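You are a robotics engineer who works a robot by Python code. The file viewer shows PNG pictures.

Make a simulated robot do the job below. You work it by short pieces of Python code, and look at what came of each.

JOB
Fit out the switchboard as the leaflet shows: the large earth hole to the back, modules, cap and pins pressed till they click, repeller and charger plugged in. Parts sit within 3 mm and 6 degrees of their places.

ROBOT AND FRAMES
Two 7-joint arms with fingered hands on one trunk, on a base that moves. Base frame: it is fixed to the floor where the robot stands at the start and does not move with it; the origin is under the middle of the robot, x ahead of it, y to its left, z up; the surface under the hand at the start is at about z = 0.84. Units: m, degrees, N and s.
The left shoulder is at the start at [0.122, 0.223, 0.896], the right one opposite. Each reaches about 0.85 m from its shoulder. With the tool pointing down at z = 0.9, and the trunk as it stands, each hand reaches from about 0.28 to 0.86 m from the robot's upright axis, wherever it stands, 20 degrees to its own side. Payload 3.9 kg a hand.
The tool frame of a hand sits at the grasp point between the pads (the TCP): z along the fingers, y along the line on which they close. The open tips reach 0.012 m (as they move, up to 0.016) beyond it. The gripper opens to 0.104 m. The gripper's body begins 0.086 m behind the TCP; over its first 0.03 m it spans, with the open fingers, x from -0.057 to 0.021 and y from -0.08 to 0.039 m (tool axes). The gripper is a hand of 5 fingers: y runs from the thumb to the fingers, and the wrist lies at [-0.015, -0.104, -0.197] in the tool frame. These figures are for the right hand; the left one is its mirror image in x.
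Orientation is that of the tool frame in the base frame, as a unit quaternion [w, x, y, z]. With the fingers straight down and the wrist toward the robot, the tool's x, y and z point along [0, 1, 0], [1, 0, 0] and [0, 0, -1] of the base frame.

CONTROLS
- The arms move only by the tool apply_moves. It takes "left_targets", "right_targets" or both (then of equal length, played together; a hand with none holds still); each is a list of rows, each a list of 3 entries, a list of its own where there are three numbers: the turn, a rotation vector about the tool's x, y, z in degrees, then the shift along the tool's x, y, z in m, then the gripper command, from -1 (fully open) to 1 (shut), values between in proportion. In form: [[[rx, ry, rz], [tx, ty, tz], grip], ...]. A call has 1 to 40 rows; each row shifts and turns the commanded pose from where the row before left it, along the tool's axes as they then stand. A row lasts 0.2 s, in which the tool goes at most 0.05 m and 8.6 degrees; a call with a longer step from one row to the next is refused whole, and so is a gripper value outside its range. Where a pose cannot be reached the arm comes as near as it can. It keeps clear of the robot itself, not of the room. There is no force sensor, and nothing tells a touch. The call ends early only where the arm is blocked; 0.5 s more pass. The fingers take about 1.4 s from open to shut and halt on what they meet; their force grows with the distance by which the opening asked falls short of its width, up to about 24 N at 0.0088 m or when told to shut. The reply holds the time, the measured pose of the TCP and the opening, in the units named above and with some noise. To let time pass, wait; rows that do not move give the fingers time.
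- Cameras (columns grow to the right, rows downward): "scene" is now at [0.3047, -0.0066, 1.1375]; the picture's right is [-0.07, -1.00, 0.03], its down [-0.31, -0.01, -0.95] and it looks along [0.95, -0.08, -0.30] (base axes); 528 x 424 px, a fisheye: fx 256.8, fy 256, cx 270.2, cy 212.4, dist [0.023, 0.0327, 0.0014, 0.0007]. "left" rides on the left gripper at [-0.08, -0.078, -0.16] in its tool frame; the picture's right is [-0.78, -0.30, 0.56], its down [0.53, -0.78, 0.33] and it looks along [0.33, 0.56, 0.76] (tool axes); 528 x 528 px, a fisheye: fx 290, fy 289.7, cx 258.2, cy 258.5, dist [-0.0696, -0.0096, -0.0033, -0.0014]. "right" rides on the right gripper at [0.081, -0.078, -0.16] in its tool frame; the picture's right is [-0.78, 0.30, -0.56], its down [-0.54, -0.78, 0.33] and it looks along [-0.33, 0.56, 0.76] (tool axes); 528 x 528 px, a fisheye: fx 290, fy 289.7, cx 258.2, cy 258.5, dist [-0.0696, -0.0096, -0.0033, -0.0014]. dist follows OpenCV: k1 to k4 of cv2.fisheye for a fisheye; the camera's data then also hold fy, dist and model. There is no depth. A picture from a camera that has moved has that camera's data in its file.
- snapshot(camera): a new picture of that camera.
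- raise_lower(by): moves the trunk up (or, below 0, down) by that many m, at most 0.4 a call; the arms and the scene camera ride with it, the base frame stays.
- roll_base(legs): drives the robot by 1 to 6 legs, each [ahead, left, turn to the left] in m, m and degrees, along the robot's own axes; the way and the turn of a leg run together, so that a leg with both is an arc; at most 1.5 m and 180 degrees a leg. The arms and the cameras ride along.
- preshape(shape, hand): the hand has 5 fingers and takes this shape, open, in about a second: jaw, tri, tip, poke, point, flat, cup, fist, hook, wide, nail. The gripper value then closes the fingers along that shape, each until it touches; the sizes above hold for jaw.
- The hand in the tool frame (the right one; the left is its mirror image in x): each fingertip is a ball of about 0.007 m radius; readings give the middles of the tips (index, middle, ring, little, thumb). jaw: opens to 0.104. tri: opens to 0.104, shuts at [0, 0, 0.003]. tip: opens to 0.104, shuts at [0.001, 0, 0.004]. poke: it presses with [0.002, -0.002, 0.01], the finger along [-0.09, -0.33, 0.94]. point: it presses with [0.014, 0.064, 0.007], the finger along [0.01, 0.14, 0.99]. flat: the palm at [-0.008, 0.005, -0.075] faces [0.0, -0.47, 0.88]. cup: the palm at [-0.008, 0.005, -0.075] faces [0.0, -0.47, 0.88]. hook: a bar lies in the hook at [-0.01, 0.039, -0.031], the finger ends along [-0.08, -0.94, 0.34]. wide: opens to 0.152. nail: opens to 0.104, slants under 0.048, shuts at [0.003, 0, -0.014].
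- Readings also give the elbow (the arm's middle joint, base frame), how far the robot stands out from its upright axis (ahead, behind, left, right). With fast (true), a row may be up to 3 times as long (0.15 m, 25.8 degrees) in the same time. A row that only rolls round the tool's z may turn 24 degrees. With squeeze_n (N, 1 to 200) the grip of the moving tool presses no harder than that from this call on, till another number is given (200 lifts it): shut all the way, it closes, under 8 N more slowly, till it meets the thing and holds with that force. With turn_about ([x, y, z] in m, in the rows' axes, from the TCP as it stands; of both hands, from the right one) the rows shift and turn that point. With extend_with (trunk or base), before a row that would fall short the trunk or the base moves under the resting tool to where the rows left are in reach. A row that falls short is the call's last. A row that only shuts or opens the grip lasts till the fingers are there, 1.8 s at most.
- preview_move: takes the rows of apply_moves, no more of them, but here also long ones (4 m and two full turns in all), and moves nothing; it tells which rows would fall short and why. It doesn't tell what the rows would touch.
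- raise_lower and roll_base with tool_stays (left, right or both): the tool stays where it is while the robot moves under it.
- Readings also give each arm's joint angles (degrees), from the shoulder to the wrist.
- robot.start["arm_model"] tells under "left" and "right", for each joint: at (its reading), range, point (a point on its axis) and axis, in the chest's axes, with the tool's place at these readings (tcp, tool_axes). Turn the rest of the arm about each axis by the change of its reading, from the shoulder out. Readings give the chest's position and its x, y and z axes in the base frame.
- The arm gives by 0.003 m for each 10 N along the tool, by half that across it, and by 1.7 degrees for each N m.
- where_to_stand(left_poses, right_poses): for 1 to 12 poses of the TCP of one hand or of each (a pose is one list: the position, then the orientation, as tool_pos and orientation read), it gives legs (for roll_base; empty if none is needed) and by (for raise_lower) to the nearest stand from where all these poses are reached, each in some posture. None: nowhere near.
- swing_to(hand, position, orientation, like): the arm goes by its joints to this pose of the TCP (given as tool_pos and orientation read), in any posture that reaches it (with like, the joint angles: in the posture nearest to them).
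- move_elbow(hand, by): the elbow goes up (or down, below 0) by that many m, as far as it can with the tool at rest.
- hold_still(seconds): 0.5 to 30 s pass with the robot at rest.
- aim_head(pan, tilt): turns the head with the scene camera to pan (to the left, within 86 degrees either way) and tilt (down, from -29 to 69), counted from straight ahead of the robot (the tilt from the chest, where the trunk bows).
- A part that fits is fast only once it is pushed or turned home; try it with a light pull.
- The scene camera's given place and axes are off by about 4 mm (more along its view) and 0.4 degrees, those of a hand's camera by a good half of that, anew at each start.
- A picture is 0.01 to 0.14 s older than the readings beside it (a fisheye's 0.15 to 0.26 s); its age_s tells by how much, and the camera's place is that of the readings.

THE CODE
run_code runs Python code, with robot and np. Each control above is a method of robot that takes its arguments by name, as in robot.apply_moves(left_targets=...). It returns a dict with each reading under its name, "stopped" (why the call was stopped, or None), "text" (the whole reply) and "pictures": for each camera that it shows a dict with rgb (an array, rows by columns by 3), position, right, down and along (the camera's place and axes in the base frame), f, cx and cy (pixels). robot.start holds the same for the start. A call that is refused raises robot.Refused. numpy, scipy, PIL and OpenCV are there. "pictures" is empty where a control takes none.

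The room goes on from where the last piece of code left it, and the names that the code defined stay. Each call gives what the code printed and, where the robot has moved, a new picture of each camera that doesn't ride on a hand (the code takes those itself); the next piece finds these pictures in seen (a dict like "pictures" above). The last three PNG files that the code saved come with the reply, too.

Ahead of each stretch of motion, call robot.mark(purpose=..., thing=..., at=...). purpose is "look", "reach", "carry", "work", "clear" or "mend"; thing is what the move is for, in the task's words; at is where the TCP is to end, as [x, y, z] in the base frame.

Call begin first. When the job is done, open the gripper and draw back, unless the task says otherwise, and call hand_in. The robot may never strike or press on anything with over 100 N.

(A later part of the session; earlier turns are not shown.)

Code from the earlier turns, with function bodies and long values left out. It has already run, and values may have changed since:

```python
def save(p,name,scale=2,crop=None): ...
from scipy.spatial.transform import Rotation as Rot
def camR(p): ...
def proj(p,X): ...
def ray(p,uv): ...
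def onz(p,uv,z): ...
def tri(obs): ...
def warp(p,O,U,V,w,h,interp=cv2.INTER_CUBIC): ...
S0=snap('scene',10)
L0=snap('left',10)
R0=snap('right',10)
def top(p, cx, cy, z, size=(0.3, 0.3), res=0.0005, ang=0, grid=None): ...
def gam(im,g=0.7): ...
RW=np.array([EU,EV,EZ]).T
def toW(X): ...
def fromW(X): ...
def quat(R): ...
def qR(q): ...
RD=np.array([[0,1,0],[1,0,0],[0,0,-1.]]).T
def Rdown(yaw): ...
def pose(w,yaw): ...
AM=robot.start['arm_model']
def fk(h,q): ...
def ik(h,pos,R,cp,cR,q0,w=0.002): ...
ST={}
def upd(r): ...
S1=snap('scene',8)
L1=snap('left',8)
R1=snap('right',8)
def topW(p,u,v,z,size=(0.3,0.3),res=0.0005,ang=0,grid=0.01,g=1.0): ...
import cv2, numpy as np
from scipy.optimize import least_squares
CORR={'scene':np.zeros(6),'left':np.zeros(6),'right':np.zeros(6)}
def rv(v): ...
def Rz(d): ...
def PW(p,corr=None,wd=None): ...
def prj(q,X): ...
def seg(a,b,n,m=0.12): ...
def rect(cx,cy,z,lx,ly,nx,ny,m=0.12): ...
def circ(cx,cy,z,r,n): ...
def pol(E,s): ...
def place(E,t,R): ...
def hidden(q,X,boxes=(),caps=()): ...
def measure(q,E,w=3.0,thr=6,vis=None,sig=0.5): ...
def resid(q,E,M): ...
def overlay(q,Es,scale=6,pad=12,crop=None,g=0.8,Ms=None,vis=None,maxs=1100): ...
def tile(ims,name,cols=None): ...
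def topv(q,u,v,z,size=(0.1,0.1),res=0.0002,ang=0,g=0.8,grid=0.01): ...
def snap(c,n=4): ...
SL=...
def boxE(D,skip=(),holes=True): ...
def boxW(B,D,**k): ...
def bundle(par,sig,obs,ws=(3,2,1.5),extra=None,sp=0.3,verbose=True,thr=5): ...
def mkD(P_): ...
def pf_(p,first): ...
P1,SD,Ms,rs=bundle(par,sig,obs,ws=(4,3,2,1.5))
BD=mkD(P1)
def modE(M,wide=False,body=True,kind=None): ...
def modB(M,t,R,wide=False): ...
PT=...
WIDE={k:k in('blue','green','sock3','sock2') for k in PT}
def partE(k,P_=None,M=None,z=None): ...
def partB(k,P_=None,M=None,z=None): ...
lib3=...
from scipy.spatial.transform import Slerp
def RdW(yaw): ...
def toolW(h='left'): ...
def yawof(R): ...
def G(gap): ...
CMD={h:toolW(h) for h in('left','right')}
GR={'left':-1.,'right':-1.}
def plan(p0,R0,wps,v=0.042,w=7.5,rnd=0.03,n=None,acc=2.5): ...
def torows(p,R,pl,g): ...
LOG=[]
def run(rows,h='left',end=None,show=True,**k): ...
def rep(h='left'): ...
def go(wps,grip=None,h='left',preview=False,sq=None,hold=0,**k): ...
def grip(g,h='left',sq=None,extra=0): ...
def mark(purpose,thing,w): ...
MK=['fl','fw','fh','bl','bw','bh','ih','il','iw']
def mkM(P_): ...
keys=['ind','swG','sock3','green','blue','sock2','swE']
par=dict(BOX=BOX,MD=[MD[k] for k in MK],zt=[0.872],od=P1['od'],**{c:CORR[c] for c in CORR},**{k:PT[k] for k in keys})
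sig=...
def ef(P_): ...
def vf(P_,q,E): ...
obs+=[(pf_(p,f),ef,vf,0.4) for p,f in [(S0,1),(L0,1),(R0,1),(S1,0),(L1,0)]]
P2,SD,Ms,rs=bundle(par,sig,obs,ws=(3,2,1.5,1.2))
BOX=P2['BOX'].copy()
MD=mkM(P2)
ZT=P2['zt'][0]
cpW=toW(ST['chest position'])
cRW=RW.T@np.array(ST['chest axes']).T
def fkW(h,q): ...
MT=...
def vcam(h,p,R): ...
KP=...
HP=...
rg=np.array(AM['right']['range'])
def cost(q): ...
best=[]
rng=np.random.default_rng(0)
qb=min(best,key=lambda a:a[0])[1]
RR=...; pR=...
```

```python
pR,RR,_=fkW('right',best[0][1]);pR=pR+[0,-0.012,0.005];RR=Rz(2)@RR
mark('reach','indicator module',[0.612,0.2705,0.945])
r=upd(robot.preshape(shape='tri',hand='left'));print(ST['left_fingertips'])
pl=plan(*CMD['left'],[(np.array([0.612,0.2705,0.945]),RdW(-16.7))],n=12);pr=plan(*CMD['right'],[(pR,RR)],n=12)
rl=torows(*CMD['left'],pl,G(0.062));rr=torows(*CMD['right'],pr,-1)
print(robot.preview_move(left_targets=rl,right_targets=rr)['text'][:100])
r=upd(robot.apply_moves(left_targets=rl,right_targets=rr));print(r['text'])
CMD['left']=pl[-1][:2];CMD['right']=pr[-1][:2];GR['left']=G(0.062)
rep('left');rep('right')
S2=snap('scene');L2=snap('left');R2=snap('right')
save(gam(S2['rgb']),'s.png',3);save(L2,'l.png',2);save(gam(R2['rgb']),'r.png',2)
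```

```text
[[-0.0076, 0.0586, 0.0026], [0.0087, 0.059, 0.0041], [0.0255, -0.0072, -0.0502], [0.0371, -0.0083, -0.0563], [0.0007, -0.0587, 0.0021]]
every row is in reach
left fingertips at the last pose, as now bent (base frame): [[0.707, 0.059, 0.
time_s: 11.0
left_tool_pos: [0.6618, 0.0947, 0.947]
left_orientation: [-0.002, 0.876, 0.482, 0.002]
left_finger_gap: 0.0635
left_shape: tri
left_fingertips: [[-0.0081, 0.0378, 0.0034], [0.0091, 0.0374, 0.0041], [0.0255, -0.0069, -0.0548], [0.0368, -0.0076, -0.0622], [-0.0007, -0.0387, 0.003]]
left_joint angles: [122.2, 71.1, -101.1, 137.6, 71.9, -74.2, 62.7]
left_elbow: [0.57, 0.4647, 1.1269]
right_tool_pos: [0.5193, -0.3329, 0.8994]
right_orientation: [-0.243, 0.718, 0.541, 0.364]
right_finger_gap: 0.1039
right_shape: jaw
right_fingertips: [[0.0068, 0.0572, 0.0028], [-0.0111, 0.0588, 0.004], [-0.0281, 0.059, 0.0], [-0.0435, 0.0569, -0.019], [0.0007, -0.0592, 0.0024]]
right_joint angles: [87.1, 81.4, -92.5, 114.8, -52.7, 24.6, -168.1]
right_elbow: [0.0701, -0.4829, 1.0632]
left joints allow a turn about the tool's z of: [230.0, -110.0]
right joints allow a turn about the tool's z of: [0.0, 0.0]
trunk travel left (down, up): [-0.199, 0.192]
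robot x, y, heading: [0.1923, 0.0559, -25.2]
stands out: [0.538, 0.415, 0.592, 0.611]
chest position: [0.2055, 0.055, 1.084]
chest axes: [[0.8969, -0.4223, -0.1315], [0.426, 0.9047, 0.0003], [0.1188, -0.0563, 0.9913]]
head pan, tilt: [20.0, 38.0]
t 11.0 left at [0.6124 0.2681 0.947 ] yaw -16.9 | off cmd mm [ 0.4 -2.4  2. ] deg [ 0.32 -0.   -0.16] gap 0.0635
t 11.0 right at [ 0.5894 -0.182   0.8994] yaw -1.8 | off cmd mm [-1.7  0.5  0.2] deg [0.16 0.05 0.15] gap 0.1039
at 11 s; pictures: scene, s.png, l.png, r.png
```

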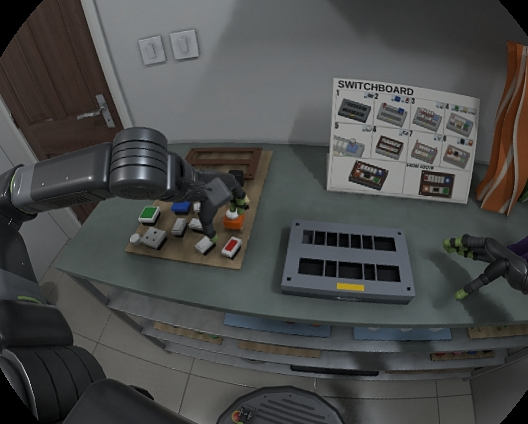

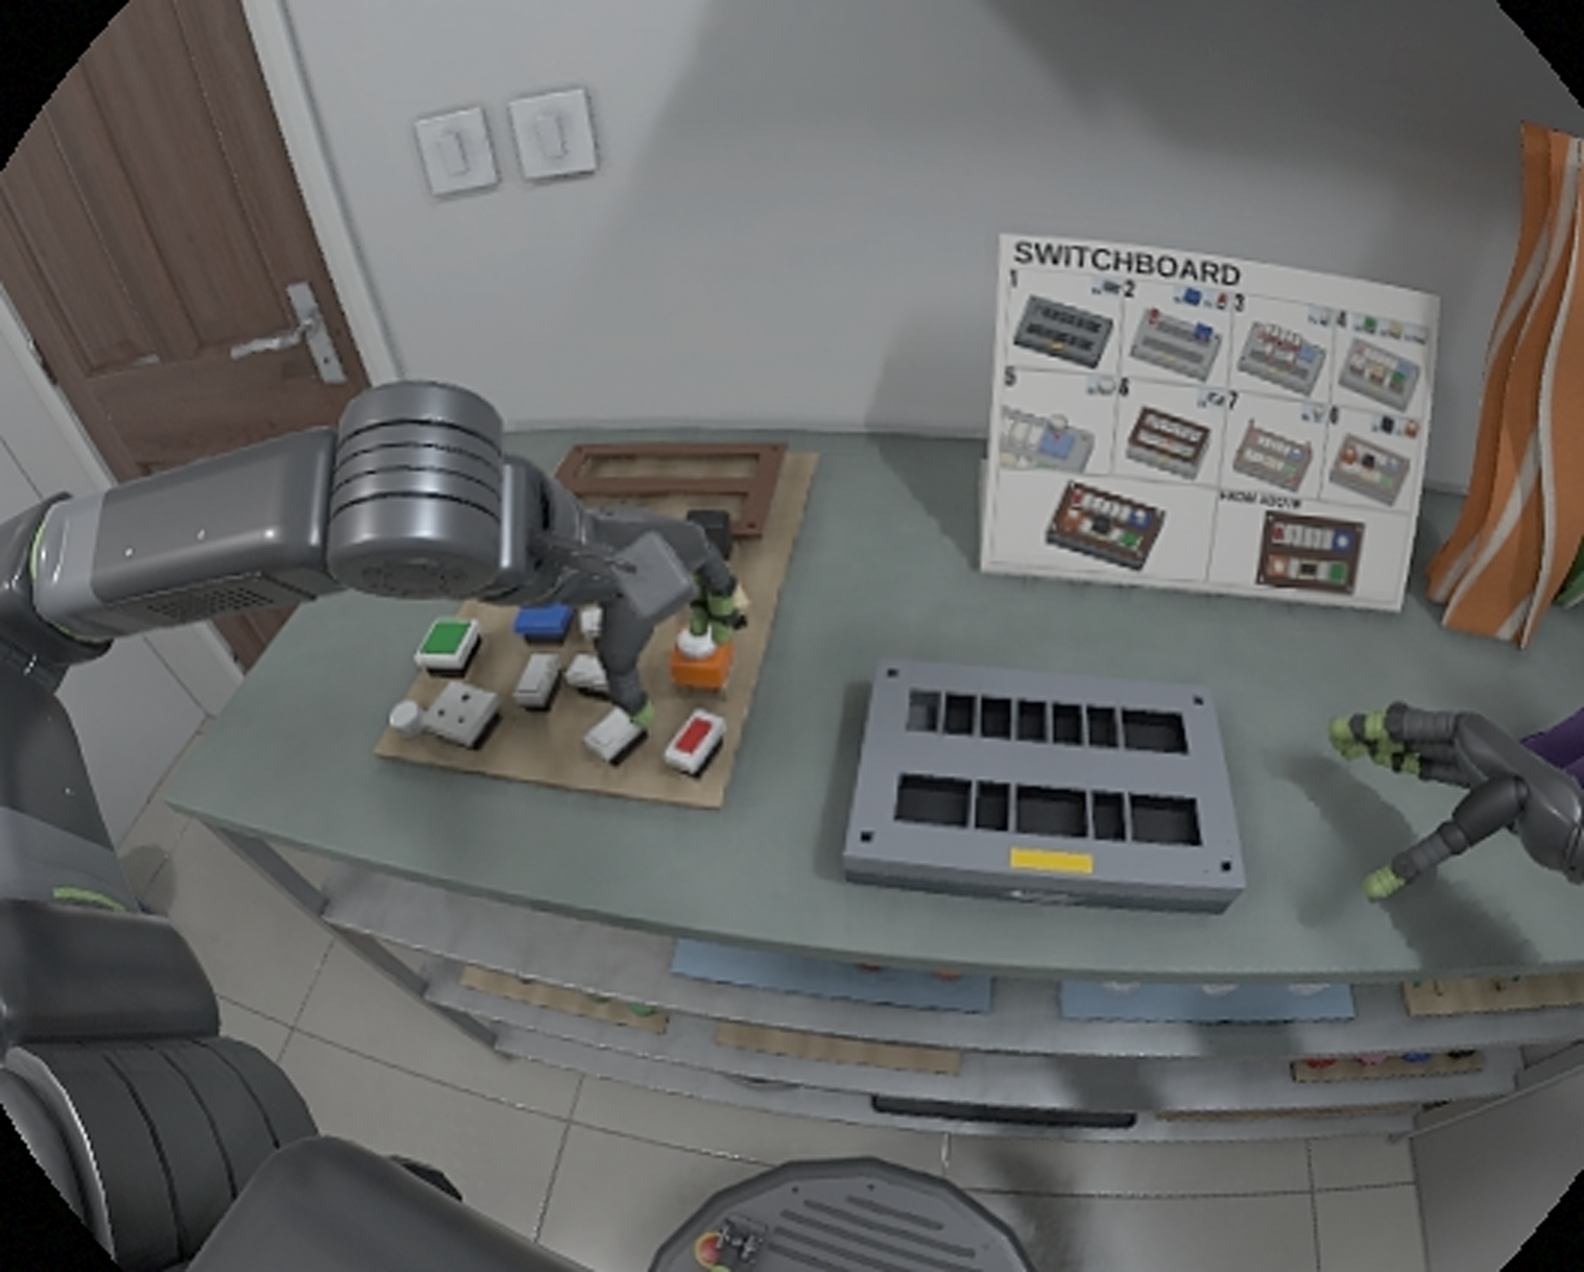

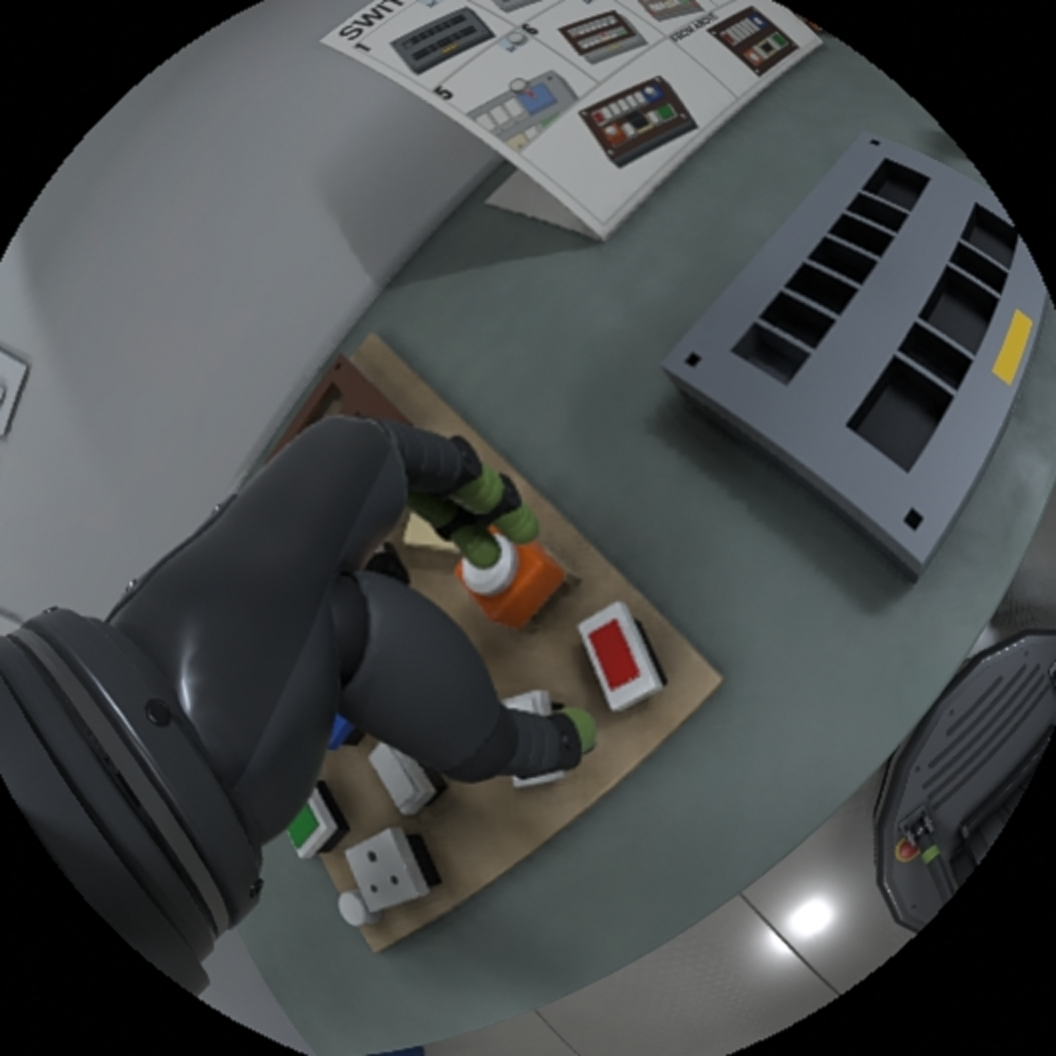

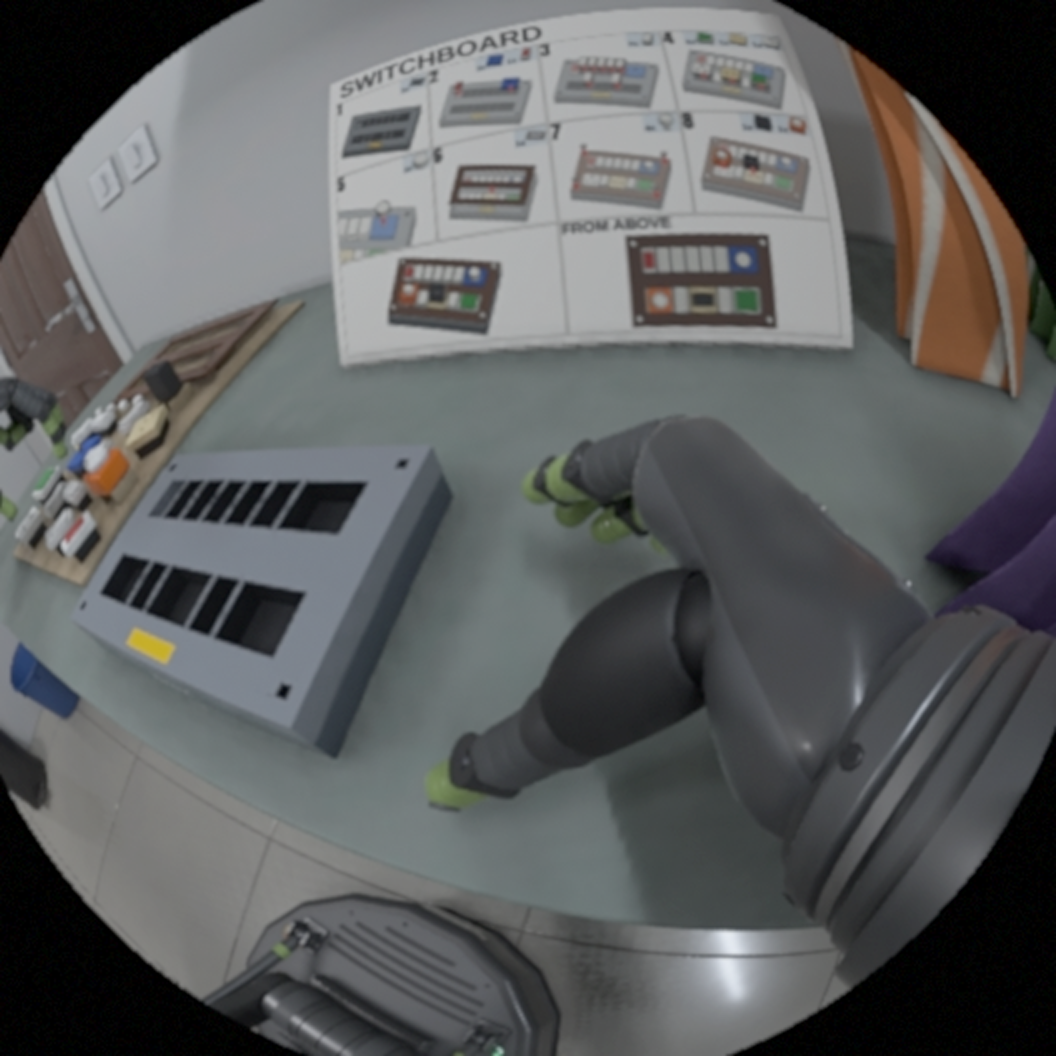

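```python
S0['st']=L0['st']=R0['st']=robot.start
for p in [L0,L2,R0,R2]:
    h=p['cam'];s=p['st'];R=qR(s[h+'_orientation'])
    print(h,R.T@(p['position']-np.array(s[h+'_tool_pos'])),(R.T@camR(p)).T.round(4).tolist())
def calib(pics,partobs,pk,extra_sig={},ws=(3,2,1.5,1.2),pernoise=0):
    par=dict(BOX=BOX,BDv=[BD['wall'],BD['sl']],MD=[MD[k] for k in MK],zt=[ZT],od=S0['wd'],**{c:CORR[c] for c in CORR},**{k:PT[k] for k in pk})
    sig=dict(BOX=[.003,.003,.003,1],BDv=1,MD=[1,1,2,2,2,2,1,2,2],zt=0.003,scene=(np.zeros(6),[3,3,5,.3,.3,.3]),left=(np.zeros(6),[1.5,1.5,2.5,.2,.2,.2]),right=(np.zeros(6),[1.5,1.5,2.5,.2,.2,.2]),od=(np.zeros(3),[3,3,.3]),**{k:[.003,.003,4] for k in pk})
    idx={id(p):i for i,p in enumerate(pics)}
    if pernoise:
        for i in range(len(pics)): par['n%d'%i]=np.zeros(6);sig['n%d'%i]=np.array([1,1,1,.15,.15,.15])*pernoise
    def pf(p):
        i=idx[id(p)];return lambda P_:PW(p,P_[p['cam']]+(P_['n%d'%i] if pernoise else 0),P_['od'] if 'wd' in p else None)
    bx=lambda P_:boxW(P_['BOX'],dict(BD,wall=P_['BDv'][0],sl=P_['BDv'][1]))
    obs=[(pf(p),bx,None,0.4) for p in pics]
    for p,ks in partobs:
        def ef(P_,ks=ks): return np.vstack([partE(k,P_,mkM(P_),P_['zt'][0]) for k in ks])
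        def vf(P_,q,E,ks=ks): return ~hidden(q,E[:,:3],sum([partB(k,P_,mkM(P_),P_['zt'][0]) for k in ks],[])+[(np.array([0.686,0.285,0.875]),np.eye(3),[.022,.021,.022])])
        obs.append((pf(p),ef,vf,0.4))
    P_,SD,Ms,rs=bundle(par,sig,obs,ws=ws)
    for k in sig: print(k,P_[k],SD[k] if k[0]!='n' else '')
    return P_,obs
pics=[S0,L0,R0,S1,L1,R1,S2,L2,R2]
po=[(S0,keys),(L0,keys),(R0,keys),(S1,keys),(L1,['ind','swG','sock3','sock2','swE']),(L2,['ind','sock3']),(S2,['ind','green','sock3'])]
P3,obs=calib(pics,po,keys)
P4,obs=calib(pics,po,keys,pernoise=0.7)
```

```text
left [-0.0804 -0.0768 -0.1611] [[-0.776, -0.2941, 0.558], [0.5338, -0.7774, 0.3326], [0.336, 0.556, 0.7603]]
left [-0.0805 -0.0773 -0.1607] [[-0.7752, -0.297, 0.5575], [0.5359, -0.7765, 0.3314], [0.3345, 0.5557, 0.7611]]
right [ 0.0811 -0.0773 -0.1603] [[-0.7755, 0.2961, -0.5576], [-0.5355, -0.7763, 0.3326], [-0.3344, 0.5565, 0.7606]]
right [ 0.0802 -0.0779 -0.1602] [[-0.7752, 0.2967, -0.5578], [-0.5352, -0.7775, 0.3302], [-0.3357, 0.5544, 0.7615]]
n/med: [(362, 0.14), (189, 0.12), (354, 0.19), (343, 0.19), (234, 0.1), (348, 0.24), (356, 0.23), (293, 0.23), (354, 0.35), (425, 0.21), (399, 0.22), (403, 0.28), (410, 0.25), (262, 0.16), (134, 0.26), (199, 0.23)]
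BOX [ 0.6158  0.0271  0.88   -0.2507] [0.0003 0.0004 0.0003 0.0439]
BDv [ 4.2641 36.1299] [0.096  0.1074]
MD [45.0985 23.5616  9.0785 36.2089 19.5273 16.1112  0.9054 29.6751 15.3523] [0.1555 0.1544 0.2022 0.3276 0.3638 0.3064 0.316  0.4623 0.3056]
zt [0.8747] [0.0004]
scene [ 4.9099  0.661  -2.3523 -0.2281 -0.4105  0.5924] [0.6484 0.6147 0.3013 0.0708 0.052  0.0336]
left [ 0.89    0.69   -1.387   0.3546 -0.0731  0.4772] [0.4863 0.3631 0.3164 0.0369 0.036  0.0243]
right [-2.1463  2.9521 -2.0278  0.2108  0.1928  0.2328] [0.5139 0.5456 0.5031 0.0501 0.0596 0.0369]
od [-1.2976 -1.0407  0.0789] [0.2421 0.409  0.034 ]
ind [  0.6132   0.2695 -16.8246] [0.0004 0.0004 0.4006]
swG [  0.6136   0.3292 -26.6473] [0.0005 0.0004 0.7188]
sock3 [ 0.6094  0.4652 -9.328 ] [0.0005 0.0005 0.4093]
green [0.6771 0.5169 5.9204] [0.0005 0.0006 0.7752]
blue [0.7249 0.4411 6.8982] [0.0006 0.0005 0.9155]
sock2 [  0.7578   0.294  -56.1722] [0.0005 0.0005 0.6007]
swE [0.6518 0.4131 5.0227] [0.0005 0.0005 0.7417]
n/med: [(362, 0.12), (190, 0.11), (354, 0.19), (343, 0.12), (234, 0.08), (348, 0.13), (356, 0.1), (296, 0.19), (353, 0.23), (427, 0.19), (397, 0.19), (404, 0.3), (414, 0.19), (264, 0.14), (135, 0.21), (203, 0.18)]
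BOX [0.6164 0.0275 0.8796 0.0435] [0.0008 0.0007 0.0008 0.0962]
BDv [ 4.237  36.0757] [0.0936 0.1016]
MD [45.0351 23.4843  9.1008 36.109  19.497  16.2003  1.057  29.7319 15.3187] [0.1566 0.1556 0.201  0.3246 0.3651 0.3062 0.3107 0.4256 0.3013]
zt [0.8732] [0.0009]
scene [ 4.5563  0.3449 -1.4653 -0.3497 -0.465   0.3176] [0.9864 1.018  0.931  0.0969 0.1033 0.0883]
left [0.3843 1.4836 0.3008 0.2126 0.104  0.1911] [0.8523 0.8165 0.97   0.0942 0.0984 0.0929]
right [-0.8999  0.2654 -1.3372  0.0356  0.0021 -0.0893] [0.7873 0.9122 1.0373 0.0937 0.0958 0.0952]
od [-0.9252 -0.5608  0.036 ] [0.679  0.9402 0.0788]
ind [  0.613    0.2698 -16.5274] [0.0008 0.0007 0.4041]
swG [  0.6133   0.3296 -26.3629] [0.0008 0.0007 0.7236]
sock3 [ 0.6083  0.465  -9.0015] [0.0009 0.0008 0.41  ]
green [0.6755 0.5167 6.2192] [0.001  0.0009 0.7643]
blue [0.7238 0.4412 7.1199] [0.0009 0.0008 0.915 ]
sock2 [  0.7574   0.2947 -55.8255] [0.0008 0.0007 0.5998]
swE [0.6509 0.4132 4.9481] [0.0009 0.0008 0.7316]
n0 [-0.0268 -0.0737  0.1176 -0.0616 -0.0682  0.0087] 
n1 [0.3274 0.1385 0.2221 0.0099 0.0365 0.065 ] 
n2 [-0.1052  0.0577 -0.0645 -0.0159  0.0052 -0.0291] 
n3 [ 0.2572 -0.1993 -0.1729  0.054   0.0208  0.0319] 
n4 [-0.2306  0.2084  0.268  -0.0072 -0.0464  0.0332] 
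n5 [ 0.3033 -0.3921 -0.2499  0.0818  0.0018  0.002 ] 
n6 [ 0.0177  0.2918  0.0266 -0.0353 -0.0096 -0.0017] 
n7 [-0.0132 -0.0238 -0.4665  0.0559  0.0386 -0.0456] 
n8 [-0.3941  0.3923  0.2096 -0.0561 -0.0065  0.0025]
at 11 s; pictures: none, as the robot has not moved
```

```python
for c in CORR: CORR[c]=P4[c].copy()
for p in [S0,L0,R0]: p['wd']=P4['od']
BOX=P4['BOX'].copy();MD=mkM(P4);ZT=P4['zt'][0];BD.update(wall=4.2,sl=36.1)
for k in keys: PT[k]=list(P4[k])
def Q(p): return PW(p,CORR[p['cam']]+p.get('n',0))
for i,p in enumerate(pics): p['n']=P4['n%d'%i]
def cubeE(lx,ly,h,n=6):
    Es=[rect(0,0,0,lx,ly,n,n),rect(0,0,-h,lx,ly,n,n)]
    for a in(-1,1):
        for b in (-1,1): Es.append(seg((a*lx/2,b*ly/2,0),(a*lx/2,b*ly/2,-h),4,0.2))
    E=pol(np.vstack(Es),0);E[:,:3]*=1e-3;return E
def cubeB(t,R,lx,ly,h): return [(t+R@np.array([0,0,-h/2e3]),R,np.array([lx,ly,h])/2e3-1e-4)]
REP=np.array([0.684,0.283,0.897,0,40,40,28]);CHG=np.array([0.82,0.317,0.905,0,22,36,42])
def cE(x): return place(cubeE(*x[4:]),x[:3],Rz(x[3]))
def cB(x): return cubeB(x[:3],Rz(x[3]),*x[4:])
ims=[]
for x in (REP,CHG):
    for p in [S0,L0,R0,S1,L1,L2,R2]:
        q=Q(p);E=cE(x);ims.append(overlay(q,E,vis=[~hidden(q,E[:,:3],cB(x))],maxs=260,scale=8))
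tile(ims,'a.png',7)
save(L2,'b.png',8,(220,230,350,370))
```

```text
at 11 s; pictures: a.png, b.png
```

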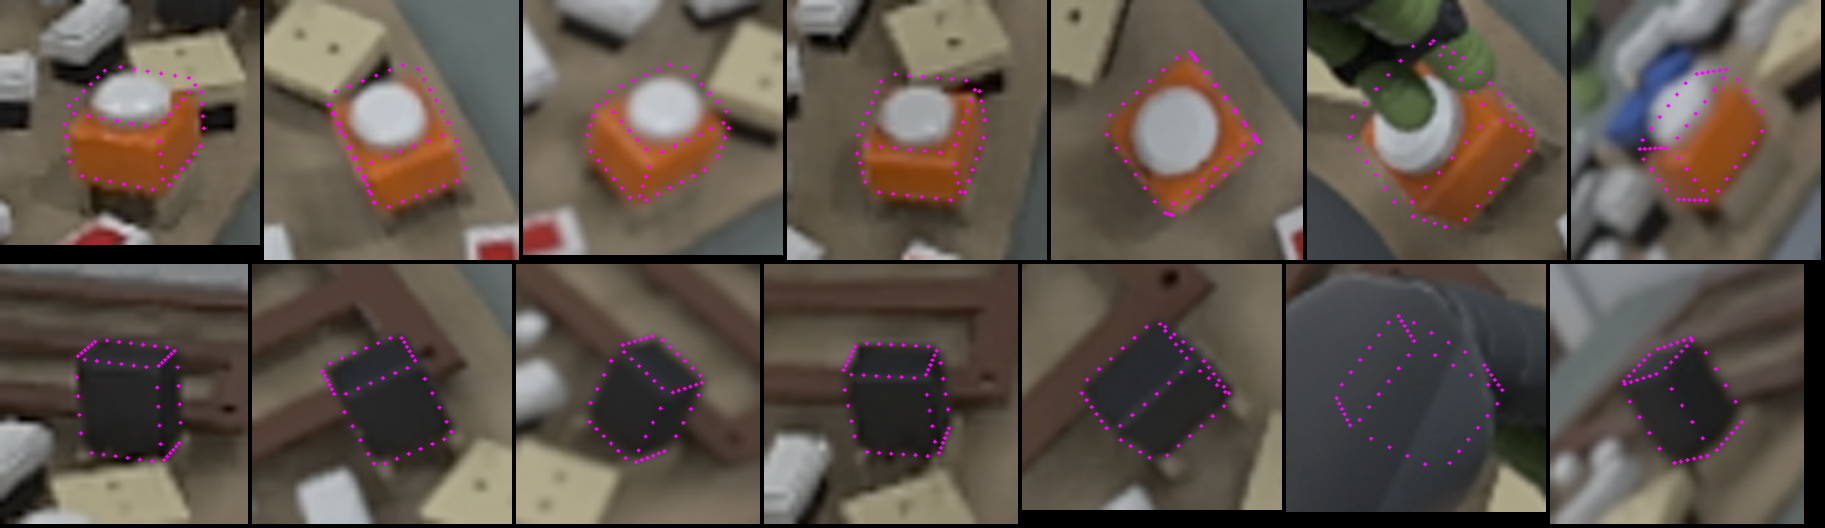

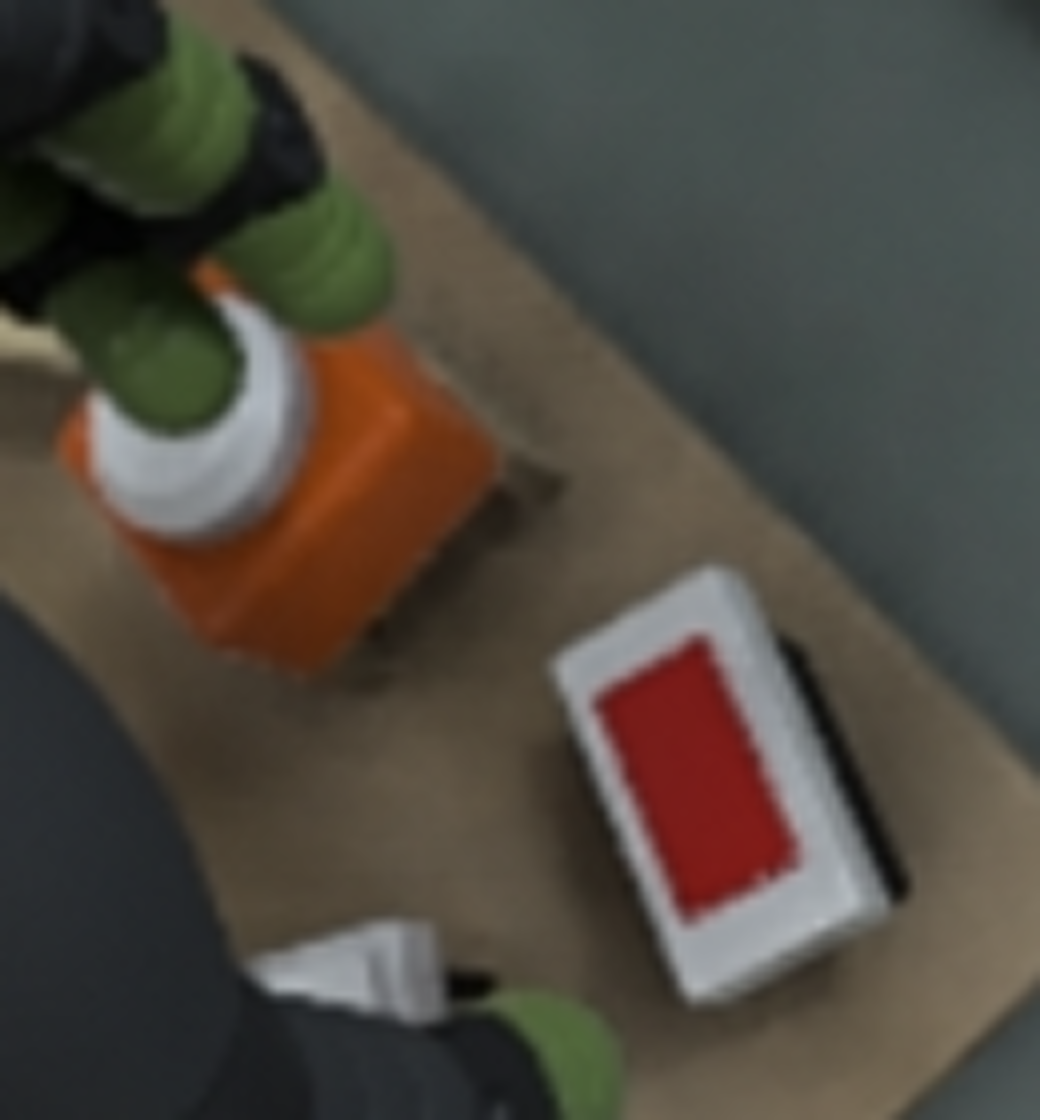

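```python
def orth(M): u,s,vt=np.linalg.svd(M);return u@vt
TC={'left':(np.array([-0.0804,-0.0776,-0.1604]),orth(np.array([[-0.7755,-0.2961,0.5576],[0.5355,-0.7763,0.3326],[0.3344,0.5565,0.7606]]).T)),
    'right':(np.array([0.0804,-0.0776,-0.1604]),orth(np.array([[-0.7755,0.2961,-0.5576],[-0.5355,-0.7763,0.3326],[-0.3344,0.5565,0.7606]]).T))}
def toolof(p,n=None):
    q=PW(p,np.zeros(6)+(p.get('n',0) if n is None else n));t,M=TC[p['cam']];R=q['R']@M.T
    return q['position']-R@t,R
def rvd(R): return np.degrees(Rot.from_matrix(R).as_rotvec())
def cmp(p,h='left'):
    a,R=toolof(p);print('  cam-derived tool',a,'off cmd mm',np.round((a-CMD[h][0])*1e3,2),'deg',np.round(rvd(R@CMD[h][1].T),2))
cmp(L2);cmp(R2,'right')
CMD['left']=toolof(L2);CMD['right']=toolof(R2)
x=PT['ind'];tgt=np.array([x[0],x[1],ZT+0.0003])
mark('reach','indicator module',tgt)
go([(tgt,x[2])],grip=G(0.055),v=0.025)
L3=snap('left');cmp(L3);print(ST['left_fingertips'])
def tipsW(p):
    a,R=toolof(p);return a+np.array(p['st'][p['cam']+'_fingertips'])@R.T
def tipE(q,T,r=0.007):
    Es=[]
    for c in T:
        d=c-q['position'];d/=np.linalg.norm(d);a=np.cross(d,[0,0,1.]);a/=np.linalg.norm(a);b=np.cross(d,a);th=np.arange(20)*np.pi/10
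        Es.append(c+r*(np.cos(th)[:,None]*a+np.sin(th)[:,None]*b))
    return np.vstack(Es)
q=Q(L3);E=partE('ind')
tile([overlay(q,[E,tipE(q,tipsW(L3)[[0,1,4]])],vis=[~hidden(q,E[:,:3],partB('ind')),None],scale=8,pad=25)],'a.png')
```

```text
cam-derived tool [0.6123 0.2677 0.9476] off cmd mm [ 0.34 -2.8   2.57] deg [ 0.29  0.04 -0.18]
  cam-derived tool [ 0.5882 -0.1816  0.8984] off cmd mm [-2.95  0.9  -0.83] deg [0.09 0.23 0.24]
t 12.5 left at [0.6132 0.2708 0.8726] yaw -16.3 | off cmd mm [ 0.2  1.1 -0.9] deg [-0.24 -0.08  0.18] gap 0.0541
  cam-derived tool [0.6127 0.2716 0.8722] off cmd mm [-0.29  1.82 -1.29] deg [-0.15 -0.02  0.14]
[[-0.0096, 0.0346, 0.0045], [0.0083, 0.0336, 0.0038], [0.0255, -0.0069, -0.0548], [0.0368, -0.0076, -0.0622], [0.0006, -0.0354, 0.0033]]
at 13 s; pictures: scene, a.png
```

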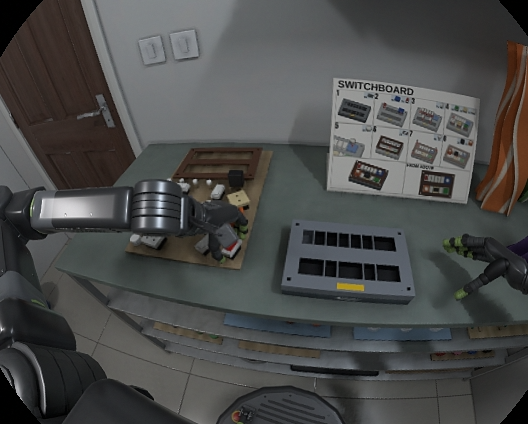

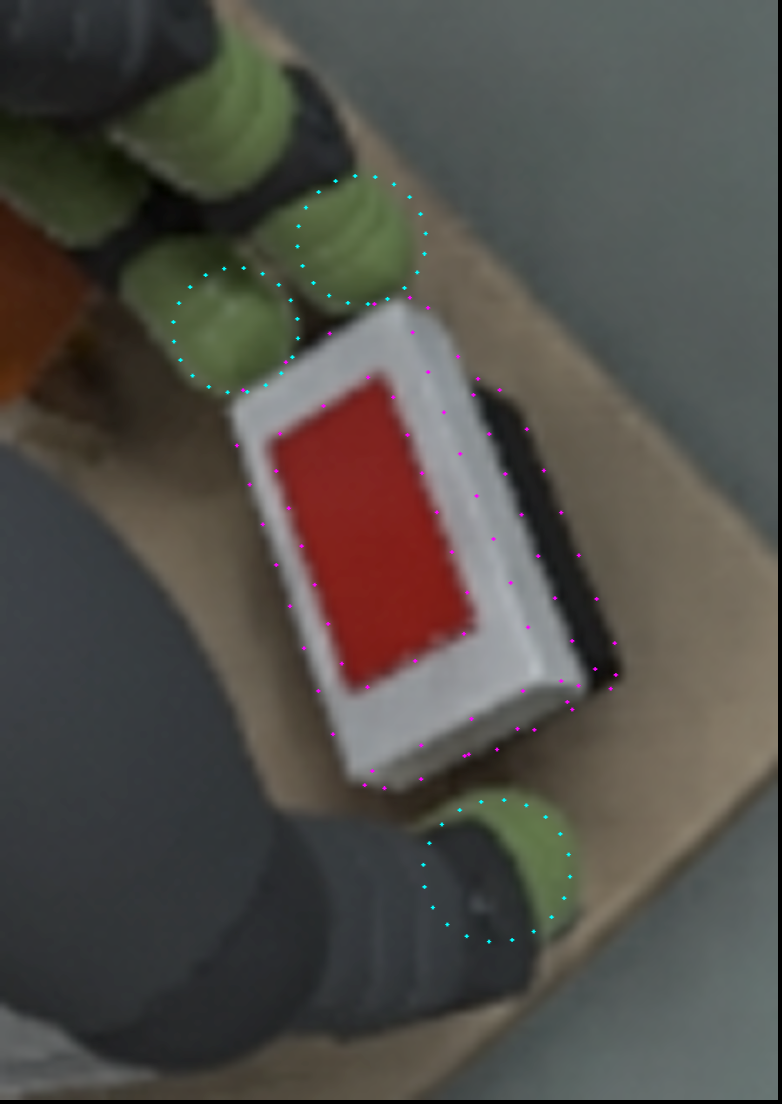

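```python
def fingerocc(p):
    a,R=toolof(p);T=np.array(p['st'][p['cam']+'_fingertips']);caps=[]
    for j,d in ((0,np.array([0,0.35,-1])),(1,np.array([0,0.35,-1])),(4,np.array([0.0,-0.15,-1]))):
        d=d/np.linalg.norm(d)
        for s in np.arange(0,0.07,0.005): caps.append((a+R@(T[j]+d*s),0.0092+s*(0.09 if j<4 else 0.12)))
    return caps
def pose6(x): return x[:3],rv(np.radians([x[4],x[5],0]))@Rz(x[3])
def fitpart(k,pics,x0,sd=(.003,.003,.0003,4,.01,.01),Ef=None,Bf=None,occ=(),ws=(4,2.5,1.5,1.2),show='a.png',hand=None,verbose=True,wts=None):
    Ef=Ef or (lambda:modE(MD,WIDE[k],kind=k));Bf=Bf or (lambda t,R:modB(MD,t,R,WIDE[k]));E0=Ef()
    caps=fingerocc(hand) if hand is not None else []
    def vf(P_,q,E): return ~hidden(q,E[:,:3],Bf(*pose6(P_['x']))+list(occ),caps)
    obs=[((lambda P_,q=Q(p):q),(lambda P_:place(E0,*pose6(P_['x']))),vf,0.6 if wts is None else wts[i]) for i,p in enumerate(pics)]
    P_,SD,Ms,rs=bundle({'x':x0},{'x':sd},obs,ws=ws,verbose=verbose)
    if verbose: print(k,'fit',P_['x'],'sd',SD['x'])
    ims=[overlay(o[0](P_),o[1](P_),vis=[vf(P_,o[0](P_),o[1](P_))],scale=8,maxs=700) for o in obs]
    if show: tile(ims,show)
    return P_['x'],ims
def inhand(x,p):
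    a,R=toolof(p);t,Rp=pose6(x);return R.T@(t-a),R.T@Rp
def showih(ih):
    t,R=ih;print('  in hand mm',np.round(t*1e3,2),'rot deg',np.round(rvd(R@RD),2))
x,_=fitpart('ind',[L3],[*PT['ind'][:2],ZT,PT['ind'][2],0,0],hand=L3,show=None)
ih=inhand(x,L3);showih(ih)
d=ih[0]-np.array([0,0,0.0008])
p,R=CMD['left'];p1=p+R@d
run([[[0,0,0],[float(a) for a in d],G(0.05)],[[0,0,0],[0,0,0],1.0]],end=(p1,R),squeeze_n=20)
L4=snap('left');cmp(L4);print(ST['left_fingertips'])
x,im1=fitpart('ind',[L4],x,sd=(.002,.002,.0003,3,.5,.5),hand=L4,show=None);ih=inhand(x,L4);showih(ih)
tile(im1,'a.png')
```

```text
n/med: [(0, 0)]
ind fit [0.003 0.003 0.003 0.003 0.003 0.003] sd [0.003 0.003 0.003 0.003 0.003 0.003]
  in hand mm [-427.61 -510.09  869.67] rot deg [  0.04   0.14 -16.39]
Traceback (most recent call last):
  File "code20", line 27, in <module>
    run([[[0,0,0],[float(a) for a in d],G(0.05)],[[0,0,0],[0,0,0],1.0]],end=(p1,R),squeeze_n=20)
    ~~~^^^^^^^^^^^^^^^^^^^^^^^^^^^^^^^^^^^^^^^^^^^^^^^^^^^^^^^^^^^^^^^^^^^^^^^^^^^^^^^^^^^^^^^^^
Refused: row 1 steps farther than a row can; nothing moved
at 13 s; pictures: scene
```

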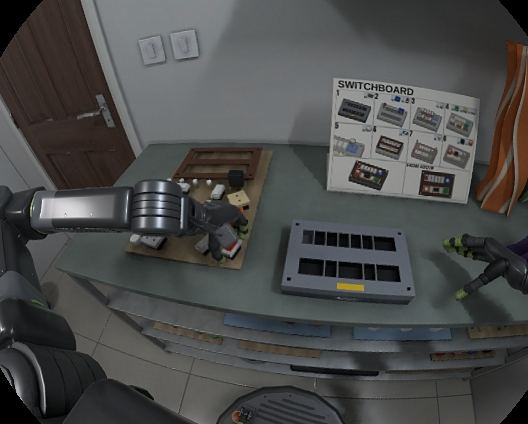

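```python
def fitpart(k,pics,x0,sd=(.003,.003,.0003,4,.01,.01),Ef=None,Bf=None,occ=(),ws=(4,2.5,1.5,1.2),show='a.png',hand=None,verbose=True,wts=None):
    Ef=Ef or (lambda:modE(MD,WIDE[k],kind=k));Bf=Bf or (lambda t,R:modB(MD,t,R,WIDE[k]));E0=Ef()
    caps=fingerocc(hand) if hand is not None else []
    def vf(P_,q,E): return ~hidden(q,E[:,:3],Bf(*pose6(P_['x']))+list(occ),caps)
    obs=[((lambda P_,q=Q(p):q),(lambda P_:place(E0,*pose6(P_['x']))),vf,0.6 if wts is None else wts[i]) for i,p in enumerate(pics)]
    P_,SD,Ms,rs=bundle({'x':list(x0)},{'x':list(sd)},obs,ws=ws,verbose=verbose)
    if verbose: print(k,'fit',P_['x'],'sd',SD['x'])
    ims=[overlay(o[0](P_),o[1](P_),vis=[vf(P_,o[0](P_),o[1](P_))],scale=8,maxs=700) for o in obs]
    if show: tile(ims,show)
    return P_['x'],ims
x,im0=fitpart('ind',[L3],[*PT['ind'][:2],ZT,PT['ind'][2],0,0],hand=L3,show=None)
ih=inhand(x,L3);showih(ih)
d=ih[0]-np.array([0,0,0.0008]);assert np.linalg.norm(d)<0.004
p,R=CMD['left'];p1=p+R@d
run([[[0,0,0],[float(a) for a in d],G(0.05)],[[0,0,0],[0,0,0],1.0]],end=(p1,R),squeeze_n=20)
L4=snap('left');cmp(L4);print(ST['left_fingertips'])
x,im1=fitpart('ind',[L4],x,sd=(.002,.002,.0003,3,.5,.5),hand=L4,show=None);ih=inhand(x,L4);showih(ih)
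tile(im0+im1,'a.png')
```

```text
n/med: [(68, 0.29)]
ind fit [  0.6128   0.2699   0.8731 -16.872    0.       0.0002] sd [0.0002 0.0001 0.0003 0.3322 0.01   0.01  ]
  in hand mm [-1.62  0.57 -0.88] rot deg [0.06 0.13 0.49]
t 13.8 left at [0.6141 0.2697 0.8744] yaw -16.3 | off cmd mm [ 1.   1.7 -0.8] deg [-0.24 -0.08  0.18] gap 0.0402
  cam-derived tool [0.6145 0.2699 0.8734] off cmd mm [ 1.38  1.85 -1.76] deg [-0.16 -0.03  0.12]
[[-0.0091, 0.0292, 0.0038], [0.0095, 0.0291, 0.0028], [0.0245, -0.0064, -0.0617], [0.0358, -0.0071, -0.0672], [-0.0001, -0.0263, 0.0031]]
n/med: [(51, 0.22)]
ind fit [  0.6155   0.2686   0.8731 -17.0367   0.0154  -0.0203] sd [0.0002 0.0001 0.0003 0.3724 0.3324 0.4068]
  in hand mm [-0.98  1.34  0.29] rot deg [0.06 0.16 0.63]
at 14 s; pictures: scene, a.png
```

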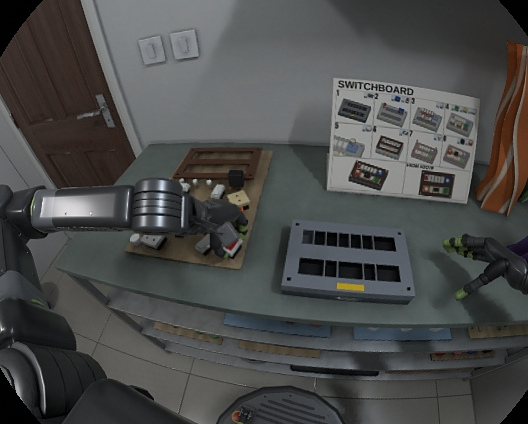

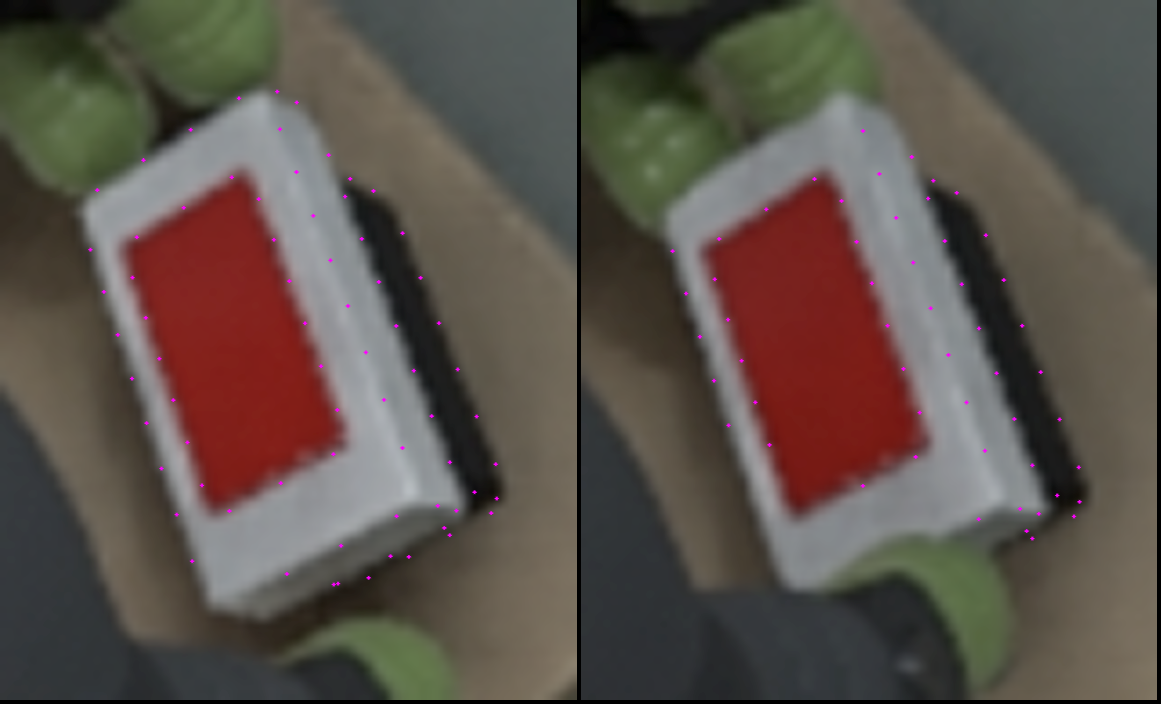

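```python
def slot(k,B=None):
    B=BOX if B is None else B;r,c,w=SL[k];return B[:3]+Rz(B[3])@np.array([r*0.036,c*0.025,0])
def toolfor(t,R,ih):
    Rt=R@ih[1].T;return t-Rt@ih[0],Rt
def sync(p,h='left'):
    a,R=toolof(p);b,R2=toolW(h);CMD[h]=(0.6*a+0.4*b,orth(0.6*R+0.4*R2))
sync(L4)
HM=0.0253
tp,tR=toolfor(slot('ind')+[0,0,HM+0.005],Rz(BOX[3]),ih)
p,R=CMD['left']
mark('carry','indicator module',tp)
go([(p+[0,0,0.062],R),(tp+[0,0.01,0.022],tR),(tp,tR)],v=0.035,rnd=0.025)
L5=snap('left');R5=snap('right');S5=snap('scene');cmp(L5)
def handocc(p):
    a,R=toolof(p);caps=fingerocc(p)
    for c,r in [((0.0,-0.045,-0.075),0.02),((0.005,-0.05,-0.095),0.026),((0.01,-0.05,-0.12),0.03),((0.015,-0.07,-0.15),0.035),((-0.005,0.03,-0.075),0.016),((0.0,0.015,-0.095),0.02),((0.005,-0.01,-0.11),0.025),((0.025,0.0,-0.06),0.02),((0.03,0.02,-0.06),0.02),((0.04,-0.01,-0.09),0.03)]:
        caps.append((a+R@np.array(c),r))
    return caps
FILLED={}
def boxocc():
    B=[]
    for k in FILLED: B+=FILLED[k]
    return B
def fitbox(p,occ=(),hand=None,sd=(.7,.7,.7,.1,.1,.1),Ef=None,ws=(3,2,1.3),verbose=True):
    """per-picture pose noise from the box's edges"""
    E=boxW(BOX,BD,skip=FILLED) if Ef is None else Ef();caps=handocc(hand) if hand is not None else []
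    vf=lambda P_,q,E:~hidden(q,E[:,:3],list(occ)+boxocc(),caps)
    obs=[((lambda P_:PW(p,CORR[p['cam']]+P_['n'])),(lambda P_:E),vf,0.5)]
    P_,SD,Ms,rs=bundle({'n':np.zeros(6)},{'n':list(sd)},obs,ws=ws,verbose=False);p['n']=P_['n']
    if verbose: print('  box in',p['cam'],'n',P_['n'].round(2),'pts',len(rs[0]),'med %.2f'%np.median(np.abs(rs[0])))
    q=Q(p);return E,vf(P_,q,E)
def pred(p,ih):
    a,R=toolof(p);t=a+R@ih[0];Rp=R@ih[1];yaw=np.degrees(np.arctan2(Rp[1,0],Rp[0,0]));w=rvd(Rp@Rz(yaw).T)
    return np.r_[t,yaw,w[0],w[1]]
x=pred(L5,ih);oc=modB(MD,*pose6(x))
ims=[]
for p in (L5,R5):
    E,v=fitbox(p,oc,L5);x=pred(L5,ih);Ep=place(modE(MD,kind='ind'),*pose6(x));q=Q(p)
    ims.append(overlay(q,[E,Ep],vis=[v,~hidden(q,Ep[:,:3],oc)],scale=5,maxs=1000))
tile(ims,'a.png')
print('pred',x,'slot',slot('ind'))
x2,_=fitpart('ind',[L5,R5],x,sd=(.001,.001,.001,1,2,2),hand=L5,show='b.png');showih(inhand(x2,L5))
```

```text
t 16.8 left at [0.6511 0.1173 0.911 ] yaw 0.5 | off cmd mm [0.1 1.3 0.8] deg [-0.18  0.18 -0.12] gap 0.0394
  cam-derived tool [0.6513 0.1172 0.9102] off cmd mm [0.29 1.19 0.09] deg [-0.24  0.13 -0.03]
  box in left n [ 0.39  0.67  0.13 -0.04  0.01 -0.05] pts 311 med 0.42
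  box in right n [-1.04  0.26  0.53 -0.04  0.02  0.01] pts 333 med 0.25
pred [ 0.652   0.1163  0.9094  0.068  -0.2631  0.1549] slot [0.6524 0.115  0.8796]
n/med: [(45, 0.18), (49, 0.35)]
ind fit [ 0.6518  0.1166  0.9097  0.031   1.9152 -0.2911] sd [0.0002 0.0001 0.0002 0.3837 0.6255 0.5805]
  in hand mm [-0.67  1.24 -0.07] rot deg [-0.4   2.34  0.66]
at 17 s; pictures: scene, a.png, b.png
```

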